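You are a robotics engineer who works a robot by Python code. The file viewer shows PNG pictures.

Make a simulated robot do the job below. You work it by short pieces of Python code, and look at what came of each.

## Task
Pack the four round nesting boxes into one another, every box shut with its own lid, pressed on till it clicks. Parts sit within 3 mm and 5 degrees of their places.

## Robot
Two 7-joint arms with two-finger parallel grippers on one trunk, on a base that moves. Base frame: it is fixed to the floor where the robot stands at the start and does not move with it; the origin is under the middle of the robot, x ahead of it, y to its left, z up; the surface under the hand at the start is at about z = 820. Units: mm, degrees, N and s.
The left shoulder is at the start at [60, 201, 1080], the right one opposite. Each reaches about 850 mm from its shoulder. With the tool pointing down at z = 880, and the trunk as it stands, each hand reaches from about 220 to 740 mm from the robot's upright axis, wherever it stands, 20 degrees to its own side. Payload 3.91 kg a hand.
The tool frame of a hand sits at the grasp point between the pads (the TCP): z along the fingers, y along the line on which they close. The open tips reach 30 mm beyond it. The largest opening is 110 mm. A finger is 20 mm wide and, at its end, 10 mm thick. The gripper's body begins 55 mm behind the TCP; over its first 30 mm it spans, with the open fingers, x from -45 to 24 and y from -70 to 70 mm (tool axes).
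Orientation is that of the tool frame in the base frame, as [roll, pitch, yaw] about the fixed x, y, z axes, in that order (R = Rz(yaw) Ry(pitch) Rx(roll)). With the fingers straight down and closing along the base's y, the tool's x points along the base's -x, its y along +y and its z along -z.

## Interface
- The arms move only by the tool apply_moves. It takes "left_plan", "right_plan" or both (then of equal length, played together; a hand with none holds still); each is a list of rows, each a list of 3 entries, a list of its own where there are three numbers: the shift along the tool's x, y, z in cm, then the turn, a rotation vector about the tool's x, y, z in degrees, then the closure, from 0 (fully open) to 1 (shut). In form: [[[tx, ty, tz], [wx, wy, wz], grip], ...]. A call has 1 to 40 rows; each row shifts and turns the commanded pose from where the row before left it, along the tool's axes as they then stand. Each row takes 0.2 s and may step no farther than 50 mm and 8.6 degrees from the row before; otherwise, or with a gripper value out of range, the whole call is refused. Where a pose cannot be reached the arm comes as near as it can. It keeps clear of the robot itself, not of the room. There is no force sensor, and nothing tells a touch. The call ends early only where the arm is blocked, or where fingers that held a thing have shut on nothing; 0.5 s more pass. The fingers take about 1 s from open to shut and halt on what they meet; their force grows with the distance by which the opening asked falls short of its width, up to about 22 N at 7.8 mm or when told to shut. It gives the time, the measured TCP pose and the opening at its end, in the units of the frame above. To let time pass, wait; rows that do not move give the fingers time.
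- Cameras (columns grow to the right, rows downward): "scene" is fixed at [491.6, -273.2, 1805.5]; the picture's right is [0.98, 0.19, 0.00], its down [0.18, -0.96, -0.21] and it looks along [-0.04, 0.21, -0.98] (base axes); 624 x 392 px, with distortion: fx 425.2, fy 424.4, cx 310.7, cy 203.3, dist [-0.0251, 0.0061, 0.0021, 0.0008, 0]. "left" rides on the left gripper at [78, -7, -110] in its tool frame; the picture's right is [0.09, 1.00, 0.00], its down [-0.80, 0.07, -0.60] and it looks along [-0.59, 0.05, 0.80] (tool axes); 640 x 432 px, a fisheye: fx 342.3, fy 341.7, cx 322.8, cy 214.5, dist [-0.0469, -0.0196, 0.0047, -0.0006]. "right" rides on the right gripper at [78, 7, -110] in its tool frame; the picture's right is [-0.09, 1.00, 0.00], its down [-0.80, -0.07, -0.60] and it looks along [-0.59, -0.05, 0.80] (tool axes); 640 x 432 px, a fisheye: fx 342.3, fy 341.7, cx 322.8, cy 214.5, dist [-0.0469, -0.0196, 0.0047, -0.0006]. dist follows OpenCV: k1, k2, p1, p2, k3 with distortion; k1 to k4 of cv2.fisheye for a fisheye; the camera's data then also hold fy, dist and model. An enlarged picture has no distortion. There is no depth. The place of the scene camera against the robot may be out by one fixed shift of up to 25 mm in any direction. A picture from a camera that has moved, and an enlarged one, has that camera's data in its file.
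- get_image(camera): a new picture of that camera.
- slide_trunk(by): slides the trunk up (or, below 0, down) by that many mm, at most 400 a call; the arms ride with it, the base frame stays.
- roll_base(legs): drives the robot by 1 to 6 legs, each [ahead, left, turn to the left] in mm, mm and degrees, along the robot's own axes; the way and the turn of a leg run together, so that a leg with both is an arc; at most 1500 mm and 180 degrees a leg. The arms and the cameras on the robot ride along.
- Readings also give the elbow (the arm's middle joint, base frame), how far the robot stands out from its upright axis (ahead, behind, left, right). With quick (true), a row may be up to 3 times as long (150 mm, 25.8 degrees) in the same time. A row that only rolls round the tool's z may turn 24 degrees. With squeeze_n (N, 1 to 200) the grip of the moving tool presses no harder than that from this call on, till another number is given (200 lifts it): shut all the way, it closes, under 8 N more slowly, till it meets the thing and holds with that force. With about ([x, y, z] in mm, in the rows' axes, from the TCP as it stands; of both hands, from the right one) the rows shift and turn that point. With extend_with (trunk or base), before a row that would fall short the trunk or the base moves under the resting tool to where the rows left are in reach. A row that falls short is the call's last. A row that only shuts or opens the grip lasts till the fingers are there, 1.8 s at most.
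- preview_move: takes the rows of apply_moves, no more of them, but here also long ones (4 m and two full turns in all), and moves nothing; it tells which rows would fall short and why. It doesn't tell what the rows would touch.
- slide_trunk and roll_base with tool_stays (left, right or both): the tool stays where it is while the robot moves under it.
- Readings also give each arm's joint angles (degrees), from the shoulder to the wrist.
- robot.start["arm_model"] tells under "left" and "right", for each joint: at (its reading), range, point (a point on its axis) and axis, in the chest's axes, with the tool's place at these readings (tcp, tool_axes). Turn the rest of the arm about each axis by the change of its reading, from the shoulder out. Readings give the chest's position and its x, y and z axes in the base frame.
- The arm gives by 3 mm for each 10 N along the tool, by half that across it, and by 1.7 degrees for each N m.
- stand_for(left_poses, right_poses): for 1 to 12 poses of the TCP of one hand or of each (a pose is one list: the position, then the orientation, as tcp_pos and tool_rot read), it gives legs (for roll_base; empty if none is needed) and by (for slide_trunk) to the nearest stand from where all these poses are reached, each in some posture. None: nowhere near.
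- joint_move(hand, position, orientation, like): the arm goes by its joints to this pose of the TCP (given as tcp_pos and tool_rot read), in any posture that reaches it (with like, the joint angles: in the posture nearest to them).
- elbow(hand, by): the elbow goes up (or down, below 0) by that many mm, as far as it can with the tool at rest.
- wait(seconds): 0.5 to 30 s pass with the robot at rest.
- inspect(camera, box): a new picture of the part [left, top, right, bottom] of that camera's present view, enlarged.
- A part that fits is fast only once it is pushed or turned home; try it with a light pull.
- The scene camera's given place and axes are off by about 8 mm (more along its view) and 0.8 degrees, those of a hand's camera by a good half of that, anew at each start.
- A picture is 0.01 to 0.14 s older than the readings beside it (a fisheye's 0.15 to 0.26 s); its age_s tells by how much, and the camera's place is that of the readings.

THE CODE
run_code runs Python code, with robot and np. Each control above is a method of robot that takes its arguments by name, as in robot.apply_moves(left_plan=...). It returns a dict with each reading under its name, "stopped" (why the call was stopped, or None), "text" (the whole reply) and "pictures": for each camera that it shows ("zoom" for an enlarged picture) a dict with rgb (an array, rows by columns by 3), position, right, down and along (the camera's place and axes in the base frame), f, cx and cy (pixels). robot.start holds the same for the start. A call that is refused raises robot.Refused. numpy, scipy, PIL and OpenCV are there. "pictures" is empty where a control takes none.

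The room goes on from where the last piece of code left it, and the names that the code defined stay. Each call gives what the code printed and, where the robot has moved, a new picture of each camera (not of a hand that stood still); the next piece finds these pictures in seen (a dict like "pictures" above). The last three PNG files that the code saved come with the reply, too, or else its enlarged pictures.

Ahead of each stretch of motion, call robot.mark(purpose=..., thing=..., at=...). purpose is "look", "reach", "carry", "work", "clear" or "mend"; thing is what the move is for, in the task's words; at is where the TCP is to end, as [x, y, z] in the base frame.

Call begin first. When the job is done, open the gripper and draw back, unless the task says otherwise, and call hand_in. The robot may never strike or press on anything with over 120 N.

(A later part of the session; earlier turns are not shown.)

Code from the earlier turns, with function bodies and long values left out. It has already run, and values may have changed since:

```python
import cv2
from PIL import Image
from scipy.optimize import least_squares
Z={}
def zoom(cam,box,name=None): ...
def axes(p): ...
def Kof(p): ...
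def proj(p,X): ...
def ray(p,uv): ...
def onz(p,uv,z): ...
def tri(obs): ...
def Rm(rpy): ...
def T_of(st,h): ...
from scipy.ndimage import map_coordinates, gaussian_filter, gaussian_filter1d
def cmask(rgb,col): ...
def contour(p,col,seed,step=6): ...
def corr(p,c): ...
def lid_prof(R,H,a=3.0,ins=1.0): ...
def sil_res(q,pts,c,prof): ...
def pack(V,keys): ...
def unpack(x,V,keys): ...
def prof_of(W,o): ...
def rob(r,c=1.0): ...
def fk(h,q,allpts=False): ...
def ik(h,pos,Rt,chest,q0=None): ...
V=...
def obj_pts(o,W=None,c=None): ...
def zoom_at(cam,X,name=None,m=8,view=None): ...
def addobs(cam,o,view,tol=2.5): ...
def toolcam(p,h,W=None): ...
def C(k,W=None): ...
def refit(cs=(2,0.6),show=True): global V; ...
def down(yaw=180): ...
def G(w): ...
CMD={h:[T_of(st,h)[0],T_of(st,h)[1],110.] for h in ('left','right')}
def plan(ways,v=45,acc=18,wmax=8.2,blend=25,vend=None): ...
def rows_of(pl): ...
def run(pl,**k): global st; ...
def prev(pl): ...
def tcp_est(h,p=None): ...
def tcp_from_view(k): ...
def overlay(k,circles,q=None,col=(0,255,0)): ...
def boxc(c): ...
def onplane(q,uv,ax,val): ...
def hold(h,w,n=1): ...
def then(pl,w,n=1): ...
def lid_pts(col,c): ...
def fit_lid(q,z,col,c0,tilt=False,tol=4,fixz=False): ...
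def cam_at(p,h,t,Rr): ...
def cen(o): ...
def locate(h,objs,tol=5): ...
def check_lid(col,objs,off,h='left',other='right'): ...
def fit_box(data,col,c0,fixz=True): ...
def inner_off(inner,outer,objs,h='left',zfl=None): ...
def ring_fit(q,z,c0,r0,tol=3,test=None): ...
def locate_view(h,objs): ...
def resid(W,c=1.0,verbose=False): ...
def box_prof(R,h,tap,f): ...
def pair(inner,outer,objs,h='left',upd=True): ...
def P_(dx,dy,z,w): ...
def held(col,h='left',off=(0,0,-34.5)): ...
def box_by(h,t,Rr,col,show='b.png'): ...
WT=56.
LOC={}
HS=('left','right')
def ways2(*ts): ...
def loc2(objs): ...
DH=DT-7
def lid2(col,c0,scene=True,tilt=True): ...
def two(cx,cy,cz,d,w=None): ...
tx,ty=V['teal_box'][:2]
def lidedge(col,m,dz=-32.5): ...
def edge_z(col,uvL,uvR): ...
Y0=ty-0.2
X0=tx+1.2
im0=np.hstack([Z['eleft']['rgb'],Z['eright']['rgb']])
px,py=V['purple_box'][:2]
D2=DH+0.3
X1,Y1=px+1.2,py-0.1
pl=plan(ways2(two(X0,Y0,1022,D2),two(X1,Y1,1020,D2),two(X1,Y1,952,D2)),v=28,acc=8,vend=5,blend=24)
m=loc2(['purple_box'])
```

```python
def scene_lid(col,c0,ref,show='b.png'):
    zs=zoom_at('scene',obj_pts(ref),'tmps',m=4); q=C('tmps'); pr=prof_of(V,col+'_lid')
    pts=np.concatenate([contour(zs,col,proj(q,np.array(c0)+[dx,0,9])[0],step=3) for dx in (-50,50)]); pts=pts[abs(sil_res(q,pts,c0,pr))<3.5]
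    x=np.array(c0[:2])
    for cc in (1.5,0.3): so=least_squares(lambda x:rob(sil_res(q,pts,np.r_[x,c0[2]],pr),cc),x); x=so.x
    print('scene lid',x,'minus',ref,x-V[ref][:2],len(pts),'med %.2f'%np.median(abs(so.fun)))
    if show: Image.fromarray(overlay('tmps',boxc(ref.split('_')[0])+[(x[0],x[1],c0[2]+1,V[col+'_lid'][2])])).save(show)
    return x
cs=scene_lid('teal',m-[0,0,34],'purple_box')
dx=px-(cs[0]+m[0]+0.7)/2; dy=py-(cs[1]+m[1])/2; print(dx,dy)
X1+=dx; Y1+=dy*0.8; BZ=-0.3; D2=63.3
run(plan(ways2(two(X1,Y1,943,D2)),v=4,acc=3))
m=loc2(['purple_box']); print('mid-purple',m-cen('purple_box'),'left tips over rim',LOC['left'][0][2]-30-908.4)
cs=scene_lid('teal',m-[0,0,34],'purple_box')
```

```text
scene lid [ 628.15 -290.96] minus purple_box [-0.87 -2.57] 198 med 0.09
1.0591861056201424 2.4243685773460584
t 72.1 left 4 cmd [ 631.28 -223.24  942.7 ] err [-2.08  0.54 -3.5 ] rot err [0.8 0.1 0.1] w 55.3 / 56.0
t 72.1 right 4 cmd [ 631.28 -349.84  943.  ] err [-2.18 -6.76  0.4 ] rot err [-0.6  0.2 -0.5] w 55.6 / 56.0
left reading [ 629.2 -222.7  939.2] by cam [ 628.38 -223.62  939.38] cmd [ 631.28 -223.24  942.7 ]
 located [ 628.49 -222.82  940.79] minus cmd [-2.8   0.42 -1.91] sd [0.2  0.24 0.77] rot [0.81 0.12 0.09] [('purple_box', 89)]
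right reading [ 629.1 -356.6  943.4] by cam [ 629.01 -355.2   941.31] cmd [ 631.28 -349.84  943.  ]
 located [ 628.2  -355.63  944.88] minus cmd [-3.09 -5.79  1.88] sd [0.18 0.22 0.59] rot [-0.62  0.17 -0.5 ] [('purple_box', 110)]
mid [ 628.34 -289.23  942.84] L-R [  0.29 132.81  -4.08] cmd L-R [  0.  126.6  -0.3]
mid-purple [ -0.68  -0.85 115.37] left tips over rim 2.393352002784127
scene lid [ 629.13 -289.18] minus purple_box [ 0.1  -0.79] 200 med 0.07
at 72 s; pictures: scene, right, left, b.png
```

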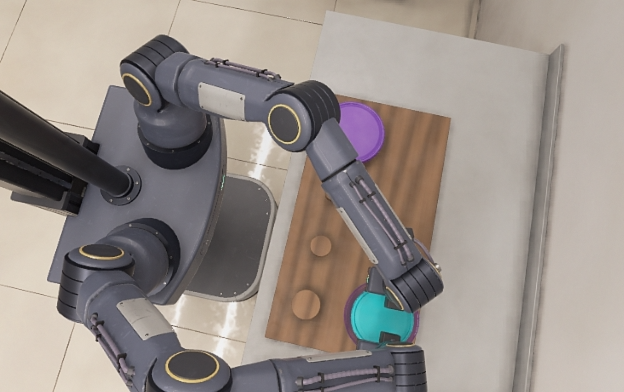

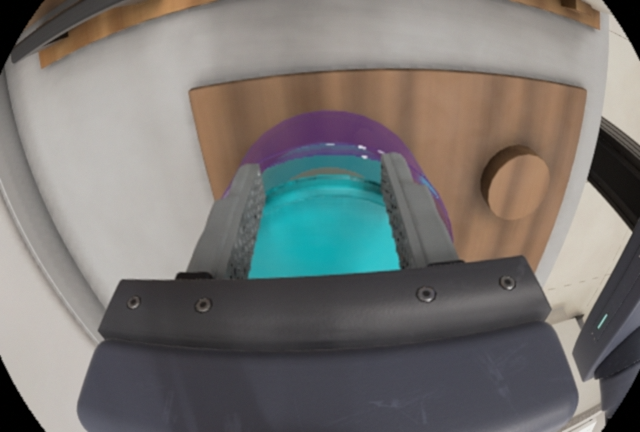

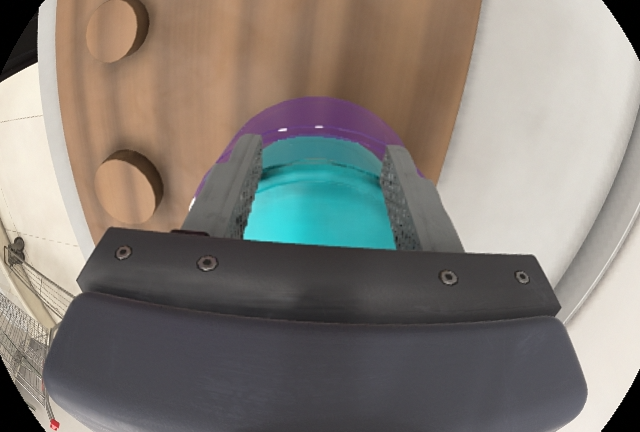

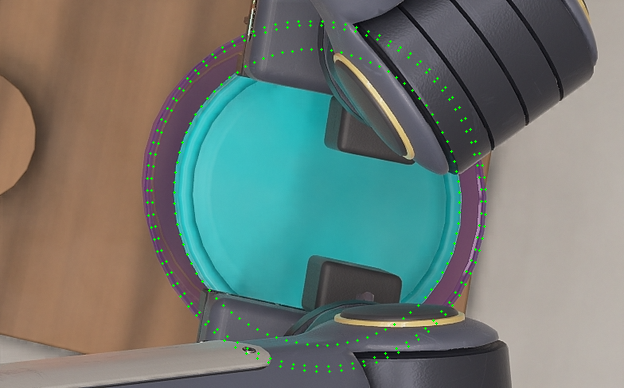

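```python
robot.mark(purpose='clear',thing='teal box',at=[float(px),float(py-76),944])
BZ=0.5; tw=two(X1,Y1-0.5,943,76)
run({h:[[np.array(tw[h][0]),CMD[h][1],WT]] for h in HS})
m=loc2(['purple_box']); print('mid-purple',m-cen('purple_box'))
c0=np.array([px,py,827.47+4.8+58.6])
cs=scene_lid('teal',c0,'purple_box')
Image.fromarray(np.hstack([overlay('tmp_'+h+'purple_box',boxc('purple')+[(cs[0],cs[1],c0[2]+1.3,64.8)],cam_at(Z['tmp_'+h+'purple_box'],h,*LOC[h])) for h in HS])).save('a.png')
```

```text
t 73.4 left 1 cmd [ 631.28 -211.04  943.5 ] err [-1.58 -1.36 -3.5 ] rot err [ 0.1 -0.1 -0.2] w 55.1 / 56.0
t 73.4 right 1 cmd [ 631.28 -363.04  943.  ] err [-2.98 -0.66  0.7 ] rot err [-0.   0.2 -0. ] w 54.9 / 56.0
left reading [ 629.7 -212.4  940. ] by cam [ 628.05 -212.03  941.69] cmd [ 631.28 -211.04  943.5 ]
 located [ 627.02 -213.19  941.59] minus cmd [-4.26 -2.15 -1.91] sd [0.22 0.31 0.87] rot [ 0.14  0.02 -0.2 ] [('purple_box', 65)]
right reading [ 628.3 -363.7  943.7] by cam [ 627.98 -364.12  942.53] cmd [ 631.28 -363.04  943.  ]
 located [ 627.58 -363.76  944.37] minus cmd [-3.71 -0.72  1.37] sd [0.2  0.29 0.73] rot [ 0.05  0.26 -0.04] [('purple_box', 87)]
mid [ 627.3  -288.48  942.98] L-R [ -0.56 150.57  -2.78] cmd L-R [  0.  152.    0.5]
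mid-purple [ -1.73  -0.09 115.51]
scene lid [ 630.48 -289.19] minus purple_box [ 1.45 -0.81] 208 med 0.07
at 73 s; pictures: scene, right, left, b.png, a.png
```

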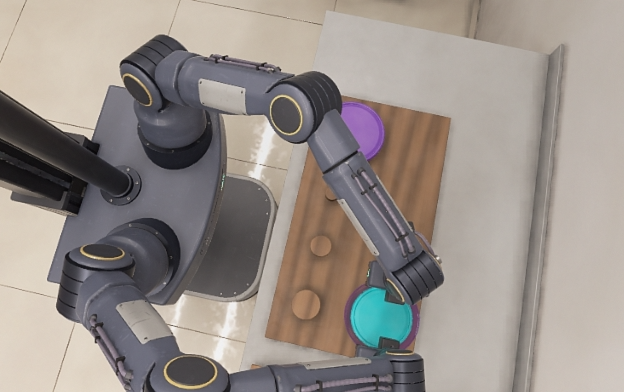

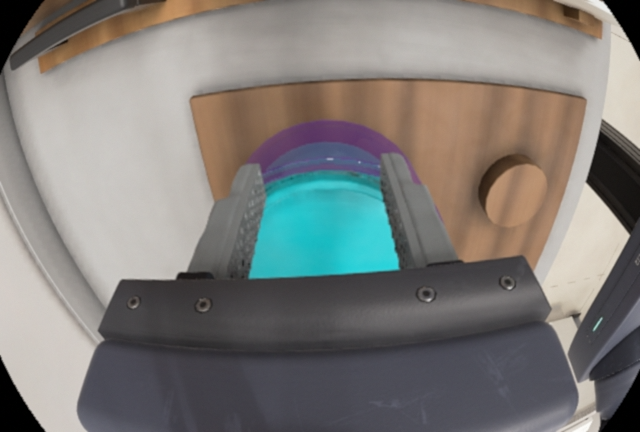

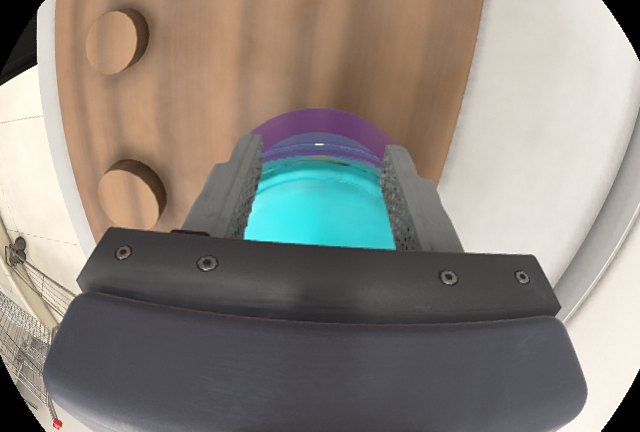

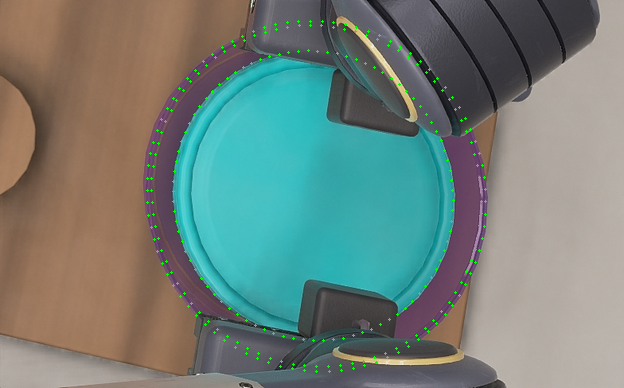

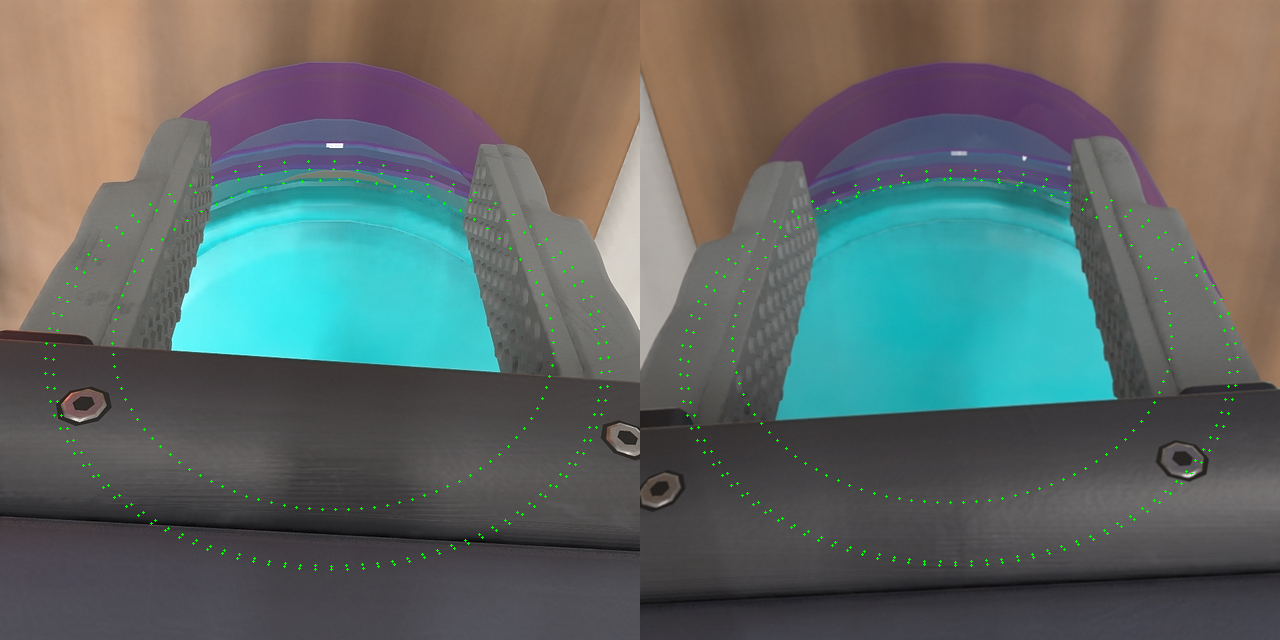

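```python
TEAL=cs.copy()
def see_through(h,q,z,gain=4,objs=None):
    im=z['rgb'].astype(float); m_=cmask(z['rgb'],'purple')>0; mu=im[200:440,200:440].reshape(-1,3).mean(0)
    im=np.clip((gaussian_filter(im,(1,1,0))-mu)*gain+128,0,255).astype(np.uint8); z0=V['z0'][0]
    for o,cc in objs or (('teal_box',[TEAL[0],TEAL[1],z0+5]),('orange_box',[TEAL[0]+0.65,TEAL[1]+0.2,z0+10]),('pink_box',[TEAL[0]+0.05,TEAL[1]-1.0,z0+15])):
        for uv in cv2.convexHull(proj(q,obj_pts(o,c=cc)).astype(np.float32))[:,0]: cv2.circle(im,(int(round(uv[0])),int(round(uv[1]))),1,(255,255,255),-1)
    return im
lidedge('teal',m)
Image.fromarray(np.hstack([see_through(h,cam_at(Z['e'+h],h,*LOC[h]),Z['e'+h],1.5) for h in HS])).save('c.png')
x,y=V['purple_lid'][:2]; DP=10+np.sqrt(81**2-28**2); BZ=1.0
robot.mark(purpose='reach',thing='purple lid',at=[float(x),float(y-DP+2),875])
pl=plan(ways2(two(X1,Y1+3,968,78),two(X1-50,Y1+190,962,DP+5),two(x+0.8,y,915,DP+5),two(x+0.8,y,875.5,DP+5)),v=42,acc=14,vend=8,blend=20)
prev(pl); run(pl)
m=loc2(['purple_lid']); print('mid-lid',m-cen('purple_lid'))
zs=zoom_at('scene',obj_pts('purple_box'),'tmps',m=6); qs=C('tmps')
bs=fit_box([(qs,contour(zs,'purple',proj(qs,cen('purple_box')+[-74,0,76])[0],step=4))],'purple',cen('purple_box'))
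cs=scene_lid('teal',c0,'purple_box'); print('teal-purple',cs-bs[:2])
```

```text
every row is in reach
t 77.9 left 17 cmd [500.7  214.81 876.5 ] err [-1.6   1.99 -2.7 ] rot err [-0.  -0.1 -0.2] w 55.1 / 56.0
t 77.9 right 17 cmd [500.7   32.79 875.5 ] err [-2.3  -0.09  0.5 ] rot err [-0.1  0.2 -0. ] w 54.9 / 56.0
left reading [499.1 216.8 873.8] by cam [499.08 214.61 875.06] cmd [500.7  214.81 876.5 ]
 located [499.45 215.15 874.85] minus cmd [-1.24  0.35 -1.65] sd [0.31 0.49 0.86] rot [-0.04 -0.04 -0.14] [('purple_lid', 49)]
right reading [498.4  32.7 876. ] by cam [497.13  33.96 875.05] cmd [500.7   32.79 875.5 ]
 located [498.17  34.03 876.14] minus cmd [-2.52  1.24  0.64] sd [0.33 0.52 0.84] rot [-0.02  0.2  -0.02] [('purple_lid', 40)]
mid [498.81 124.59 875.49] L-R [  1.28 181.12  -1.29] cmd L-R [  0.   182.01   1.  ]
mid-lid [-1.08  0.79 34.16]
box purple [ 629.97 -288.49  827.47] n 209 inl 209 med 0.19
scene lid [ 630.47 -289.21] minus purple_box [ 1.45 -0.83] 540 med 0.09
teal-purple [ 0.51 -0.72]
at 78 s; pictures: scene, right, left, a.png, c.png, b.png
```

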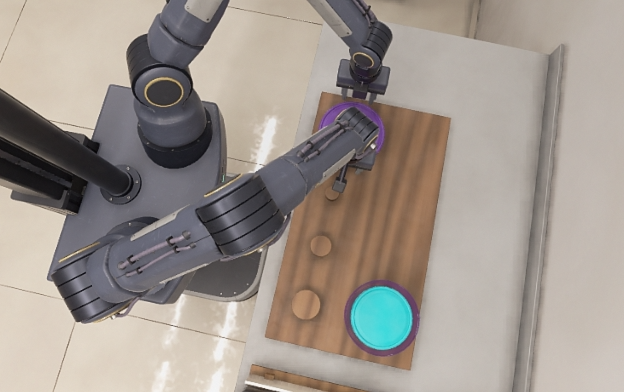

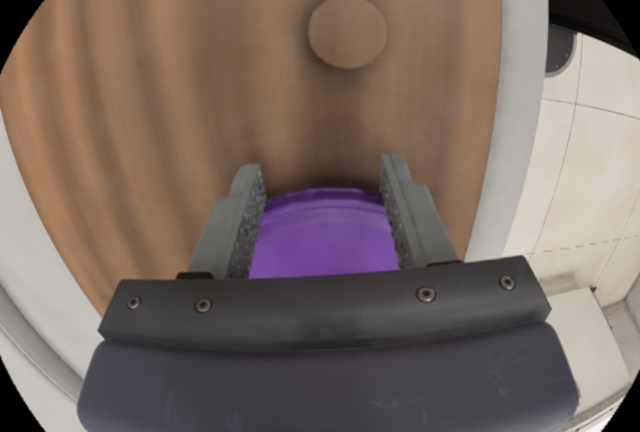

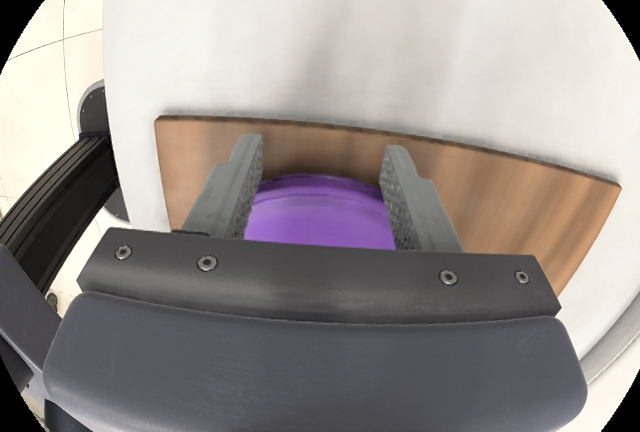

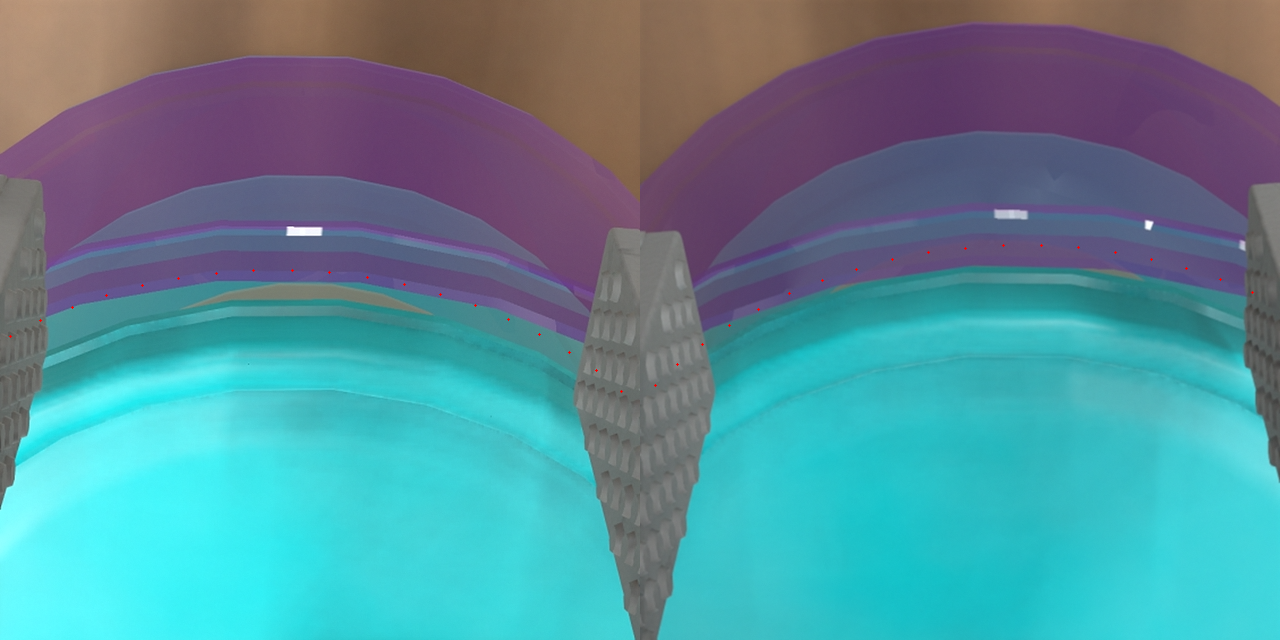

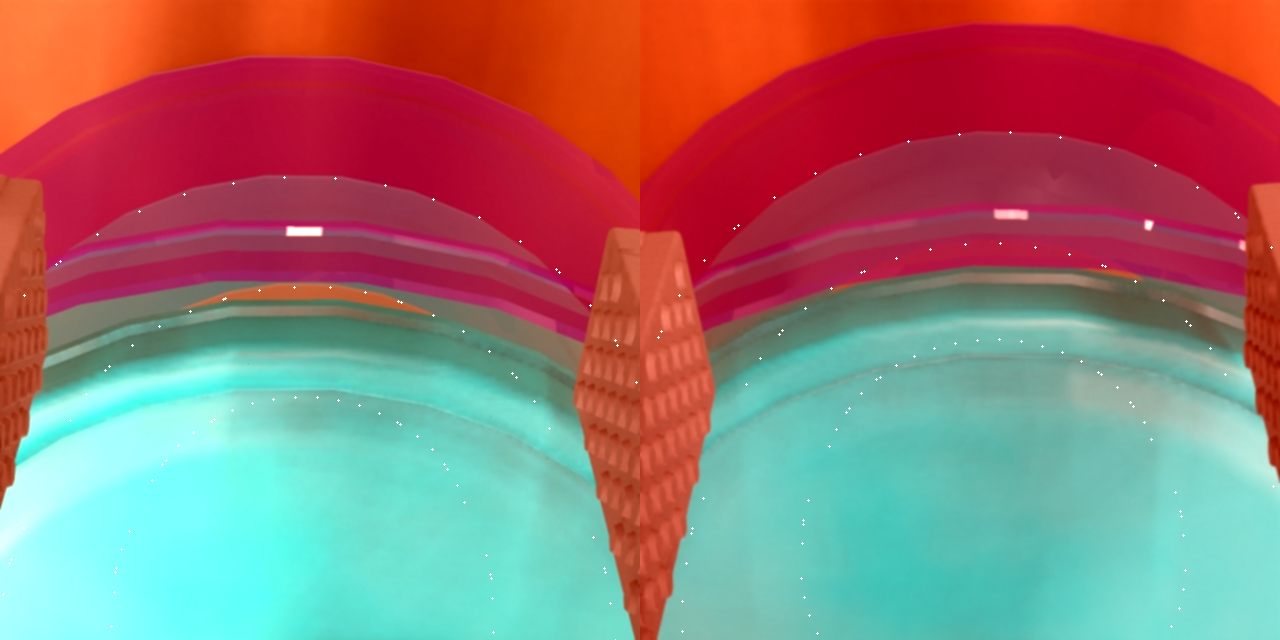

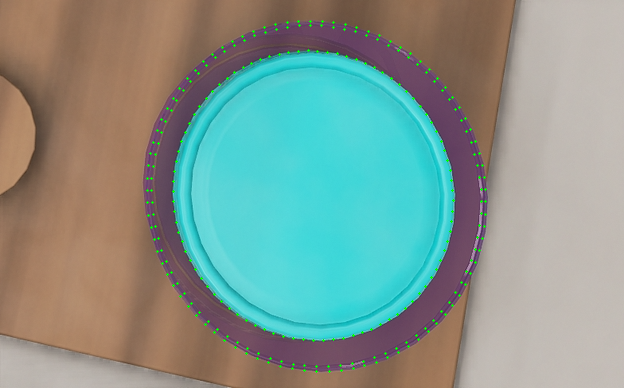

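```python
V['purple_box']=np.r_[bs[:2],V['purple_box'][2:]]; px,py=bs[:2]
D3=DP-7.7; X2,Y2=x+1.4,y-0.7; BZ=2.2
run(plan(ways2(two(X2,Y2,874.6,DP+1),two(X2,Y2,874.6,D3)),v=4,acc=3,blend=1))
m=loc2(['purple_lid']); print('mid-lid',m-cen('purple_lid')); LG={h:LOC[h][0].copy() for h in HS}
print('deflection',LOC['left'][0][1]-LOC['right'][0][1]-2*D3)
lidedge('purple',m); im0=np.hstack([Z['eleft']['rgb'],Z['eright']['rgb']])
if LOC['left'][0][1]-LOC['right'][0][1]-2*D3>8:
    robot.mark(purpose='carry',thing='purple lid',at=[float(px),float(py-84),935])
    BZ=3.5
    run(plan(ways2(two(X2,Y2,900,D3)),v=12,acc=6))
    for h in HS: LOC[h]=tcp_est(h)
    lidedge('purple',m); Image.fromarray(np.vstack([im0[100:520],np.hstack([Z['eleft']['rgb'],Z['eright']['rgb']])[100:520]])).save('a.png')
```

```text
t 79.3 left 5 cmd [501.3  201.41 876.8 ] err [-2.9   4.49 -3.  ] rot err [0.7 0.  0.2] w 54.9 / 56.0
t 79.3 right 5 cmd [501.3   44.79 874.6 ] err [-1.2  -3.59  0.  ] rot err [-0.8  0.3 -0.4] w 54.9 / 56.0
left reading [498.4 205.9 873.8] by cam [498.84 205.39 876.23] cmd [501.3  201.41 876.8 ]
 located [499.2  206.36 874.8 ] minus cmd [-2.09  4.95 -2.  ] sd [0.32 0.44 0.89] rot [0.71 0.06 0.2 ] [('purple_lid', 46)]
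right reading [500.1  41.2 874.6] by cam [500.72  40.39 873.97] cmd [501.3   44.79 874.6 ]
 located [499.56  41.76 874.88] minus cmd [-1.74 -3.03  0.28] sd [0.34 0.48 0.87] rot [-0.81  0.31 -0.37] [('purple_lid', 44)]
mid [499.38 124.06 874.84] L-R [ -0.36 164.6   -0.08] cmd L-R [  0.   156.61   2.2 ]
mid-lid [-0.52  0.26 33.5 ]
deflection 7.987480311516492
at 79 s; pictures: scene, right, left, a.png
```

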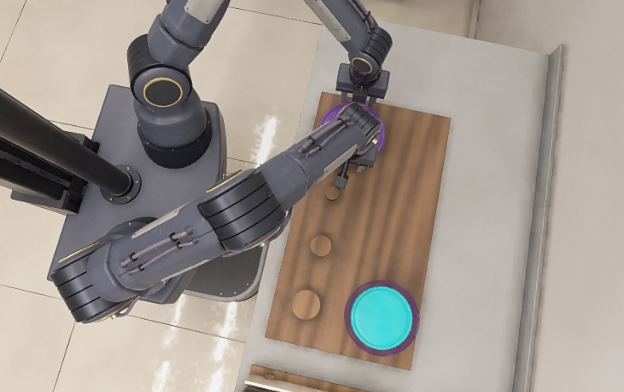

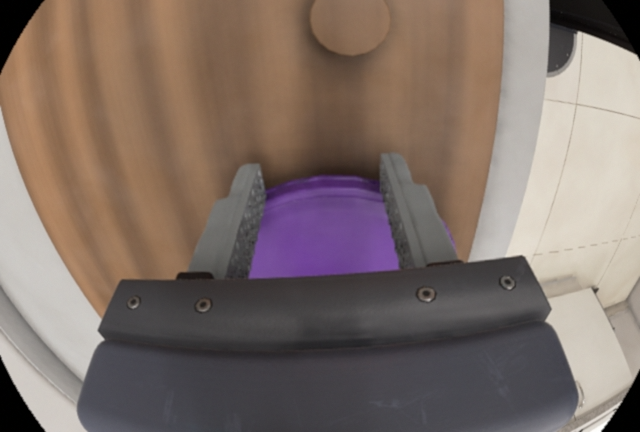

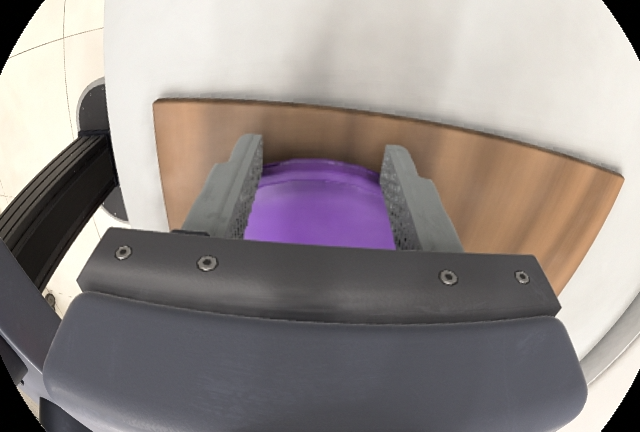

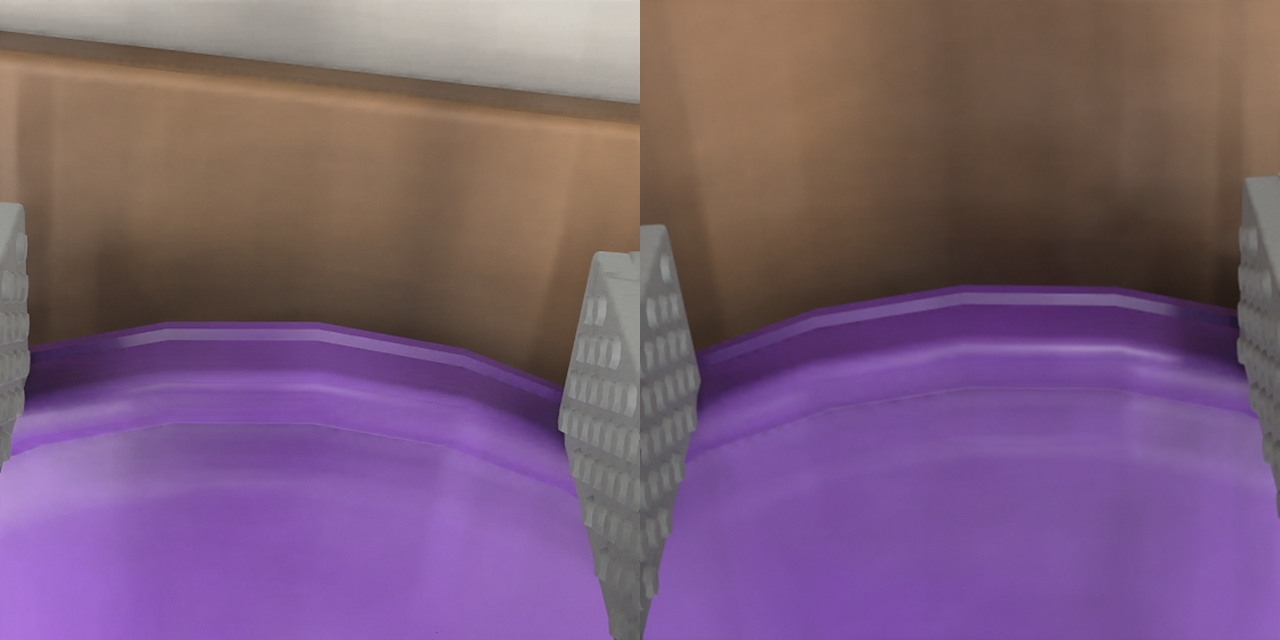

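```python
D3=DP-9.2; BZ=2.6; X3,Y3=px+2.0,py+2.0
robot.mark(purpose='carry',thing='purple lid',at=[float(px),float(py-82),935])
run(plan(ways2(two(X2,Y2,874.6,D3)),v=3,acc=6))
pl=plan(ways2(two(X2,Y2,925,D3),two(X2+25,Y2-75,985,D3),two(X3,Y3,985,D3),two(X3,Y3,949,D3)),v=32,acc=9,vend=5,blend=20)
prev(pl); run(pl)
m=loc2(['purple_box']); print('mid-purple',m-cen('purple_box'))
cs=scene_lid('purple',m-[0,0,33.5],'purple_box')
Image.fromarray(np.hstack([overlay('tmp_'+h+'purple_box',boxc('purple')[:1]+[(cs[0],cs[1],LOC[h][0][2]-33.5+1.3,80.6)],cam_at(Z['tmp_'+h+'purple_box'],h,*LOC[h])) for h in HS])).save('a.png')
```

```text
t 80.0 left 2 cmd [501.3  199.91 877.2 ] err [ 0.1   5.99 -2.4 ] rot err [ 0.8 -0.1  0.3] w 54.9 / 56.0
t 80.0 right 2 cmd [501.3   46.29 874.6 ] err [-0.7  -5.19 -0.2 ] rot err [-1.1  0.3 -0.3] w 54.9 / 56.0
every row is in reach
t 84.8 left 22 cmd [ 631.97 -209.68  951.6 ] err [-2.57  2.78 -2.7 ] rot err [ 1.2 -0.   0. ] w 55.1 / 56.0
t 84.8 right 22 cmd [ 631.97 -363.3   949.  ] err [-2.17 -9.2   1.2 ] rot err [-1.    0.01 -0.8 ] w 55.4 / 56.0
left reading [ 629.4 -206.9  948.9] by cam [ 630.66 -207.51  948.86] cmd [ 631.97 -209.68  951.6 ]
 located [ 630.69 -207.28  949.43] minus cmd [-1.28  2.4  -2.17] sd [0.24 0.33 0.9 ] rot [ 1.13  0.05 -0.01] [('purple_box', 61)]
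right reading [ 629.8 -372.5  950.2] by cam [ 629.94 -371.24  948.21] cmd [ 631.97 -363.3   949.  ]
 located [ 629.44 -370.96  950.11] minus cmd [-2.53 -7.67  1.11] sd [0.23 0.35 0.86] rot [-0.94  0.04 -0.82] [('purple_box', 66)]
mid [ 630.06 -289.12  949.77] L-R [  1.24 163.68  -0.68] cmd L-R [  0.   153.61   2.6 ]
mid-purple [  0.1   -0.64 122.3 ]
scene lid [ 630.63 -288.92] minus purple_box [ 0.67 -0.43] 328 med 0.13
at 85 s; pictures: scene, right, left, b.png, a.png
```

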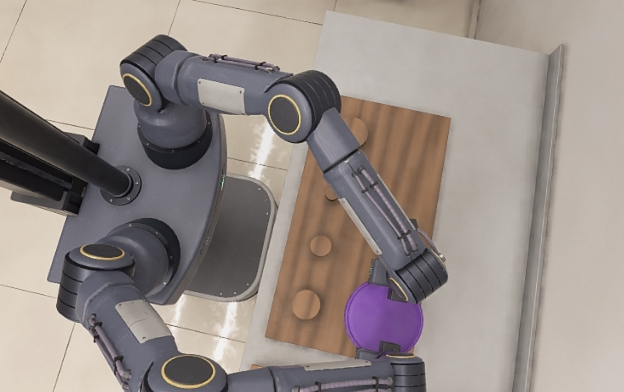

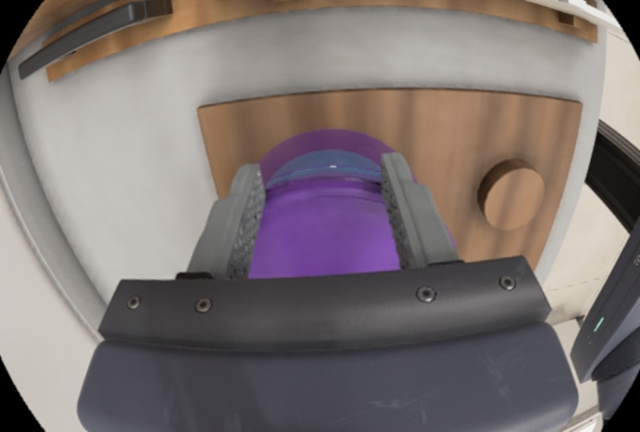

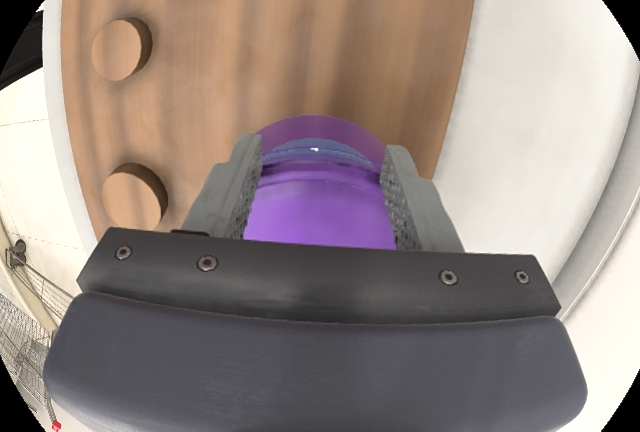

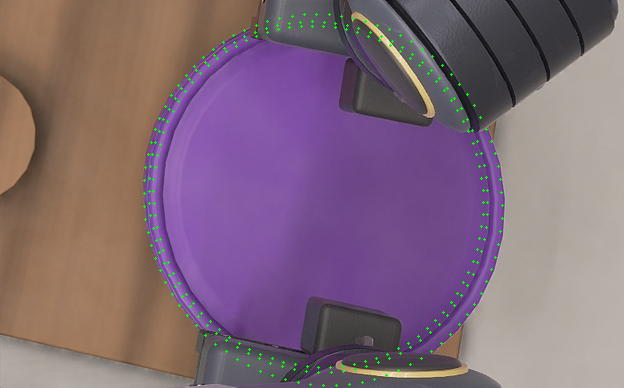

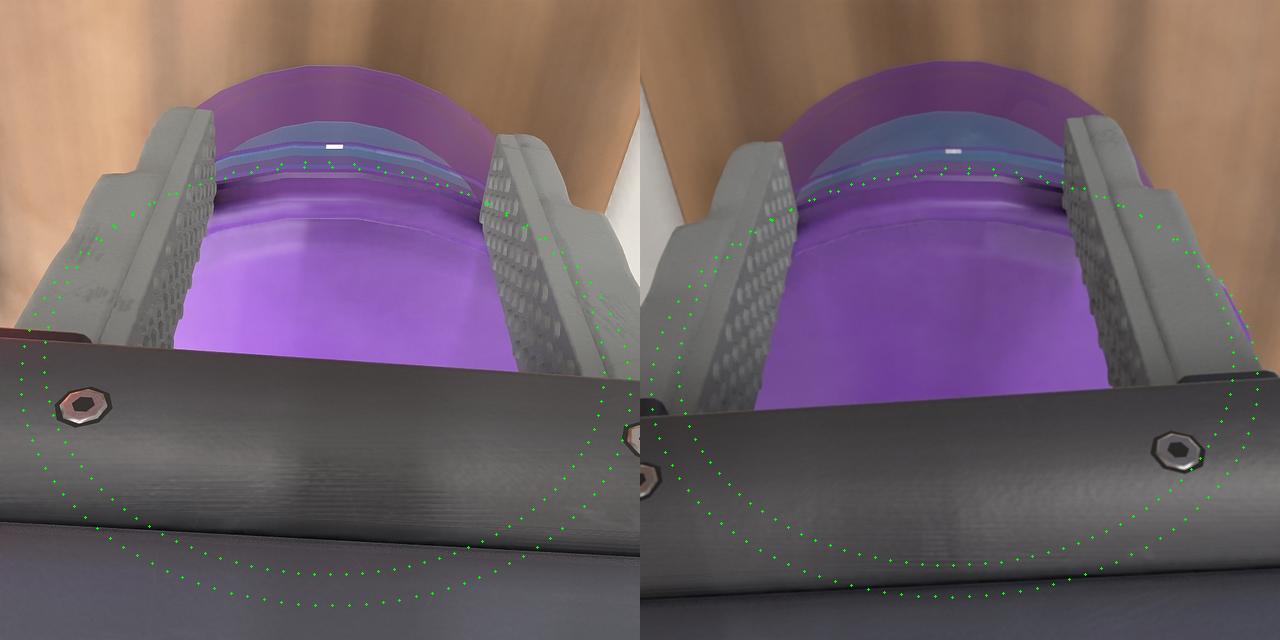

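```python
X3-=0.6; Y3+=0.3; BZ=3.0
robot.mark(purpose='work',thing='purple lid',at=[float(px),float(py-82),934])
run(plan(ways2(two(X3,Y3,943,D3),two(X3,Y3,926.5,D3)),v=4.5,acc=4,blend=1))
m=loc2(['purple_box']); print('mid-purple',m-cen('purple_box'))
lidedge('purple',m); cs=scene_lid('purple',np.array([px,py,902.]),'purple_box')
```

```text
t 86.4 left 7 cmd [ 631.37 -209.38  929.5 ] err [-1.17  2.68  0.5 ] rot err [ 0.9 -0.1 -0.1] w 55.8 / 56.0
t 86.4 right 7 cmd [ 631.37 -363.    926.5 ] err [-2.27 -7.7   6.  ] rot err [-0.7 -0.2 -0.7] w 55.7 / 56.0
left reading [ 630.2 -206.7  930. ] by cam [ 628.91 -205.96  931.57] cmd [ 631.37 -209.38  929.5 ]
 located [ 630.01 -206.81  931.26] minus cmd [-1.35  2.57  1.76] sd [0.24 0.36 0.91] rot [ 0.9  -0.03 -0.1 ] [('purple_box', 51)]
right reading [ 629.1 -370.7  932.5] by cam [ 630.5  -370.4   931.16] cmd [ 631.37 -363.    926.5 ]
 located [ 628.97 -370.43  932.18] minus cmd [-2.4  -7.44  5.68] sd [0.23 0.38 0.88] rot [-0.79 -0.16 -0.64] [('purple_box', 55)]
mid [ 629.49 -288.62  931.72] L-R [  1.04 163.63  -0.92] cmd L-R [  0.   153.61   3.  ]
mid-purple [ -0.48  -0.13 104.25]
scene lid [ 629.87 -288.67] minus purple_box [-0.09 -0.18] 264 med 0.10
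at 86 s; pictures: scene, right, left, a.png, b.png
```

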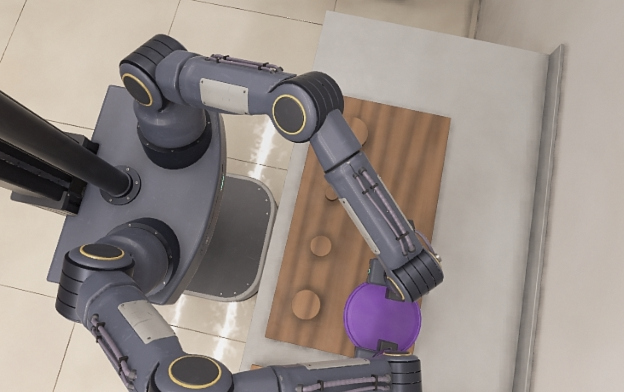

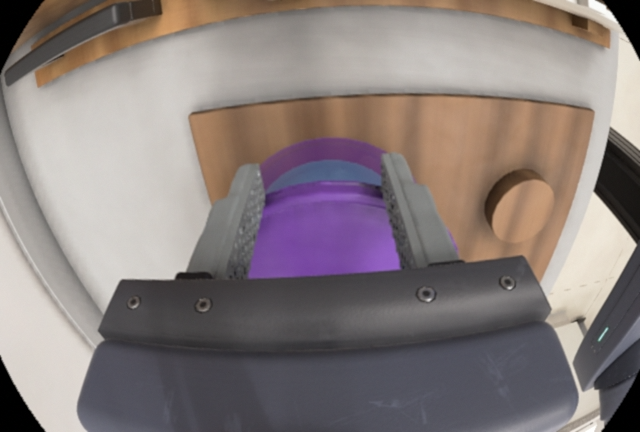

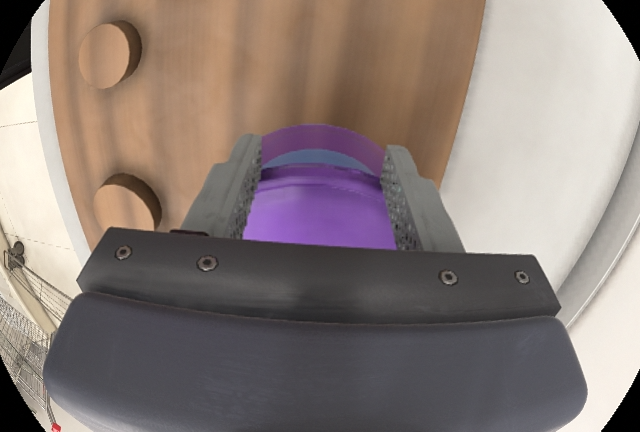

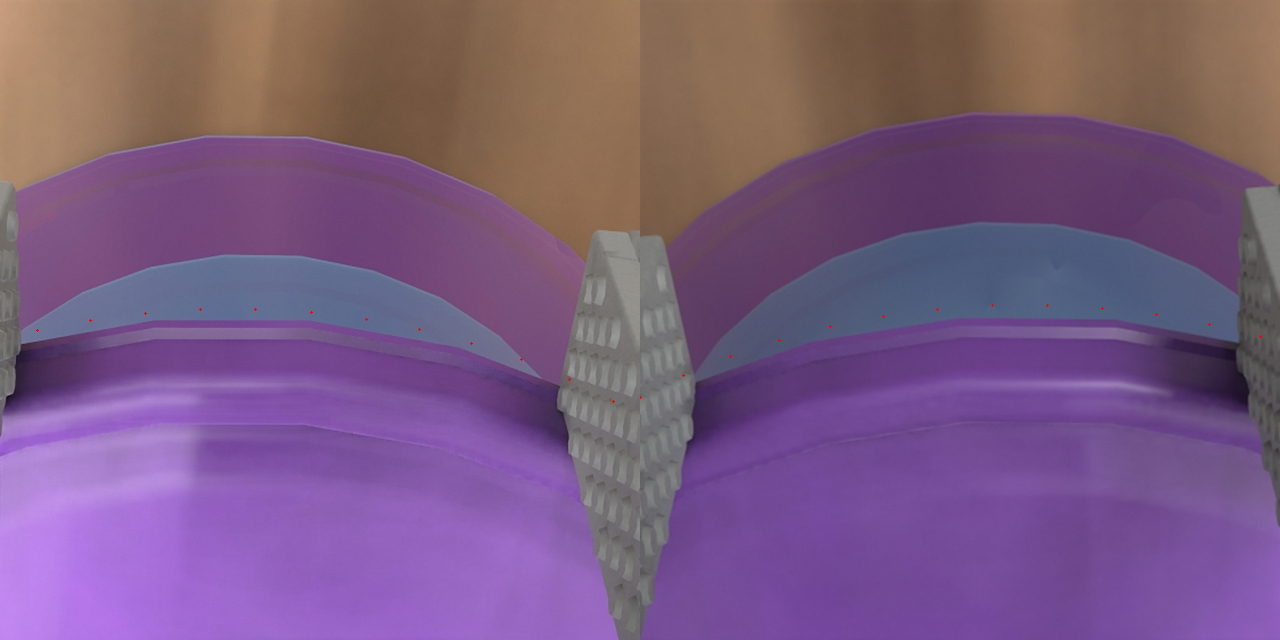

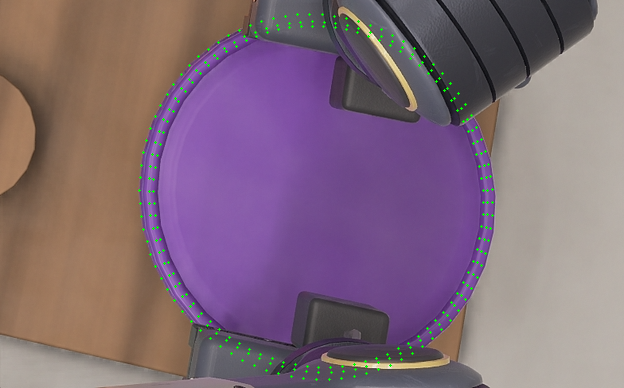

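```python
e=edge_z('purple',[(30,341),(90,331),(152,321),(230,320),(305,320),(380,334),(455,347),(540,378)],[(70,375),(125,358),(180,341),(250,330),(325,319),(400,319),(480,320),(580,339)])
print('seat',V['z0'][0]+V['purple_box'][3]-7)
im0=np.hstack([Z['eleft']['rgb'],Z['eright']['rgb']]); s0={h:robot.get_image(camera=h)['pictures'][h]['rgb'] for h in HS}
robot.mark(purpose='work',thing='purple lid',at=[float(px),float(py-82),940])
BZ=3.5
run(plan(ways2(two(X3,Y3,941.5,D3)),v=5,acc=4))
for h in HS: LOC[h]=tcp_est(h)
lidedge('purple',m); Image.fromarray(np.vstack([im0[60:480],np.hstack([Z['eleft']['rgb'],Z['eright']['rgb']])[60:480]])).save('a.png')
```

```text
[ 629.8  -288.53  903.86] [ 0.07 -0.14  0.13 -0.13  0.25 -0.22  0.17 -0.13  0.18 -0.1   0.1  -0.22  0.08 -0.17  0.24 -0.09]
seat 901.3629927186325
t 87.7 left 5 cmd [ 631.37 -209.38  945.  ] err [-0.27  3.58 -3.9 ] rot err [ 1.2  0.1 -0.1] w 55.6 / 56.0
t 87.7 right 5 cmd [ 631.37 -363.    941.5 ] err [ -2.07 -10.1   -1.2 ] rot err [-0.8  0.1 -0.6] w 55.6 / 56.0
left reading [ 631.1 -205.8  941.1] by cam [ 629.83 -207.67  942.02] cmd [ 631.37 -209.38  945.  ]
right reading [ 629.3 -373.1  940.3] by cam [ 629.23 -371.29  940.62] cmd [ 631.37 -363.    941.5 ]
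at 88 s; pictures: scene, right, left, a.png
```

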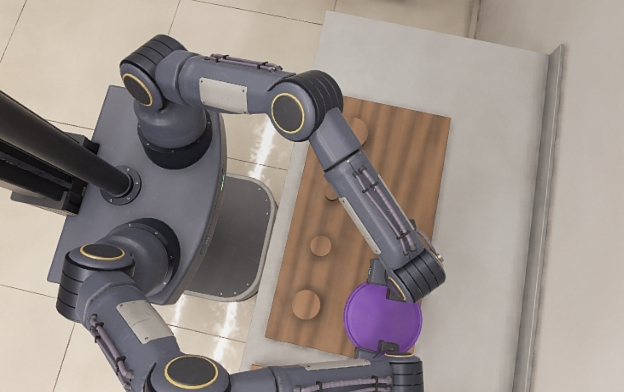

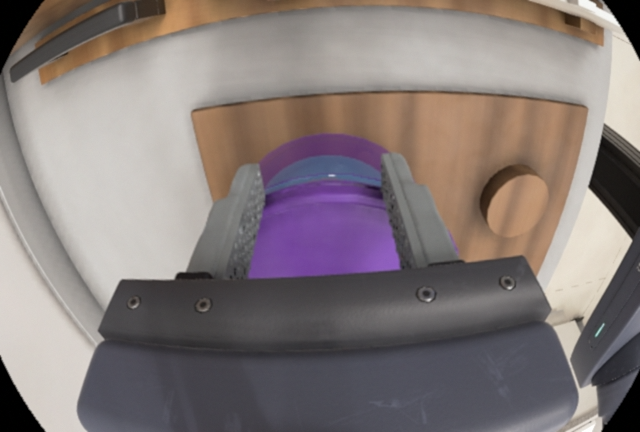

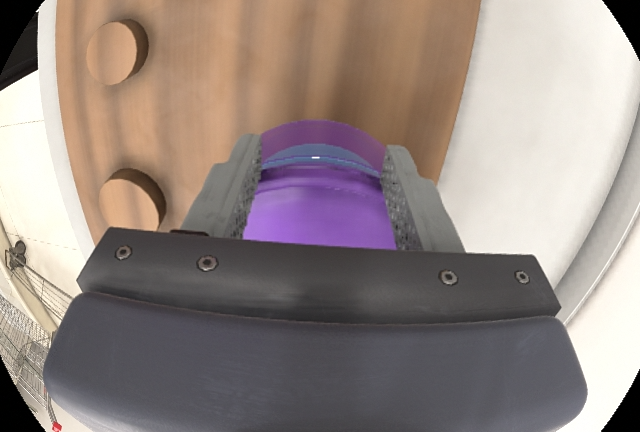

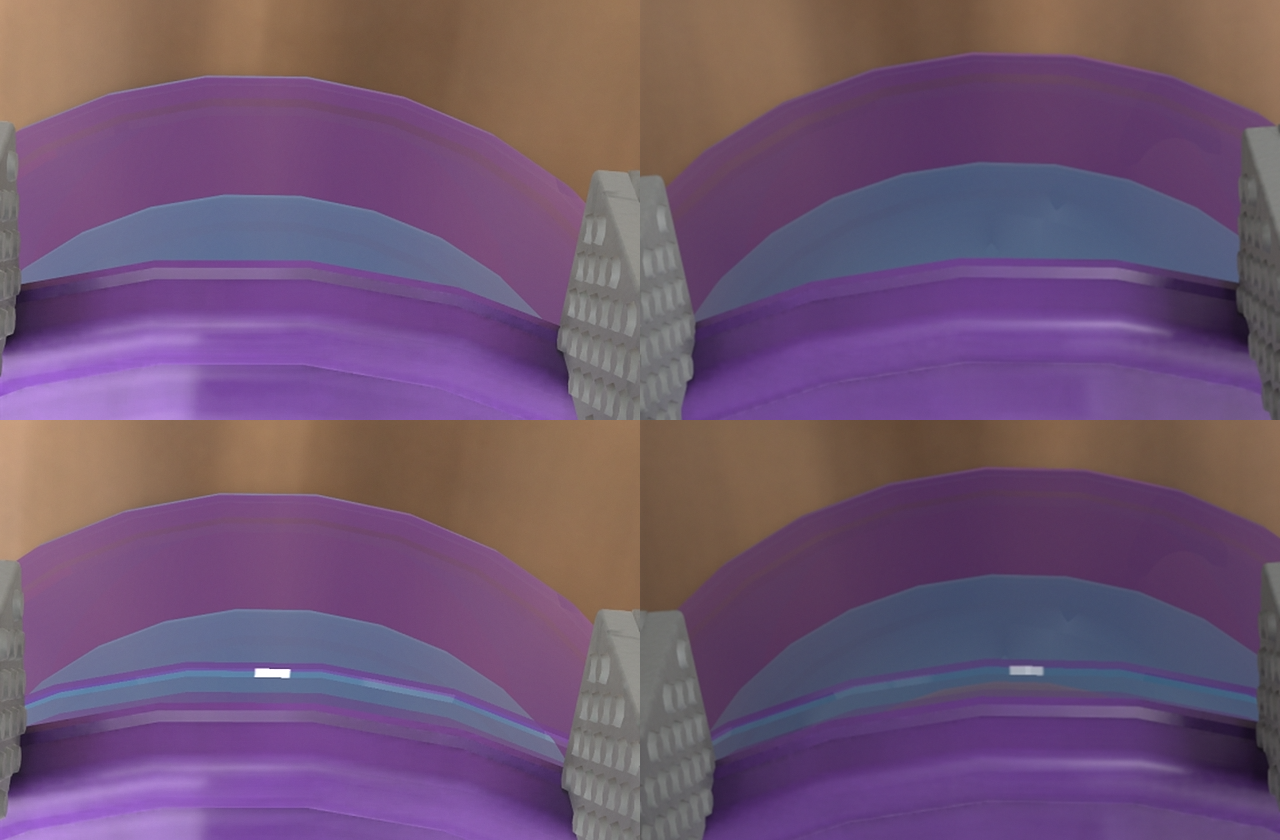

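```python
robot.mark(purpose='work',thing='purple lid',at=[float(px),float(py-82),932])
BZ=3.0
run(plan(ways2(two(X3,Y3,952,D3)),v=8,acc=6))
run(plan(ways2(two(X3,Y3,929.5,D3)),v=7,acc=6,vend=3))
m=loc2(['purple_box']); print('mid-purple',m-cen('purple_box'))
lidedge('purple',m); cs=scene_lid('purple',np.array([px,py,902.]),'purple_box',None)
if m[2]<933.5 and np.hypot(*(cs-[px,py]))<1.5:
    Y4=py+0.6; BZ=1.5
    robot.mark(purpose='work',thing='purple lid',at=[float(px),float(py-72),942])
    run(plan(ways2(two(X3,Y4,931,88),two(X3,Y4,954,88),two(X3,Y4,954,72),two(X3,Y4,931.5,72)),v=9,acc=5,vend=3,blend=4))
    m=loc2(['purple_box']); print('flange by tips',m[2]-40); lidedge('purple',m)
```

```text
t 88.6 left 3 cmd [ 631.37 -209.38  955.  ] err [-1.67  2.78 -3.1 ] rot err [ 1.2  0.1 -0.1] w 55.6 / 56.0
t 88.6 right 3 cmd [ 631.37 -363.    952.  ] err [-3.07 -8.9  -0.6 ] rot err [-0.9  0.1 -0.6] w 55.6 / 56.0
t 89.7 left 5 cmd [ 631.37 -209.38  932.5 ] err [-1.17  1.68 -1.8 ] rot err [1.  0.1 0. ] w 55.6 / 56.0
t 89.7 right 5 cmd [ 631.37 -363.    929.5 ] err [-2.47 -9.    2.3 ] rot err [-0.8  0.1 -0.6] w 55.6 / 56.0
left reading [ 630.2 -207.7  930.7] by cam [ 629.11 -207.02  931.27] cmd [ 631.37 -209.38  932.5 ]
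 located [ 630.08 -208.66  931.94] minus cmd [-1.28  0.72 -0.56] sd [0.24 0.35 0.91] rot [ 0.97  0.08 -0.09] [('purple_box', 52)]
right reading [ 628.9 -372.   931.8] by cam [ 628.18 -371.67  929.94] cmd [ 631.37 -363.    929.5 ]
 located [ 628.54 -371.84  930.87] minus cmd [-2.83 -8.84  1.37] sd [1. 1. 1.] rot [-0.77  0.12 -0.6 ] []
mid [ 629.31 -290.25  931.41] L-R [  1.55 163.17   1.08] cmd L-R [  0.   153.61   3.  ]
mid-purple [ -0.66  -1.76 103.94]
scene lid [ 629.38 -289.16] minus purple_box [-0.58 -0.67] 250 med 0.10
t 92.1 left 11 cmd [ 631.37 -215.89  933.  ] err [-1.67 -3.21  7.  ] rot err [-0.2 -0.1 -0.1] w 54.2 / 56.0
t 92.1 right 11 cmd [ 631.37 -359.89  931.5 ] err [-2.77 -1.81  9.  ] rot err [ 0.2  0.  -0. ] w 54.5 / 56.0
left reading [ 629.7 -219.1  940. ] by cam [ 628.1  -220.25  941.63] cmd [ 631.37 -215.89  933.  ]
 located [ 629.87 -217.85  941.23] minus cmd [-1.5  -1.96  8.23] sd [0.21 0.28 0.8 ] rot [-0.2  -0.12 -0.08] [('purple_box', 78)]
right reading [ 628.6 -361.7  940.5] by cam [ 628.18 -359.74  938.55] cmd [ 631.37 -359.89  931.5 ]
 located [ 629.27 -358.85  939.98] minus cmd [-2.1   1.04  8.48] sd [0.22 0.3  0.8 ] rot [0.19 0.05 0.03] [('purple_box', 111)]
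mid [ 629.57 -288.35  940.61] L-R [  0.6  141.     1.24] cmd L-R [  0.  144.    1.5]
flange by tips 900.6069970624335
at 92 s; pictures: scene, right, left, a.png
```

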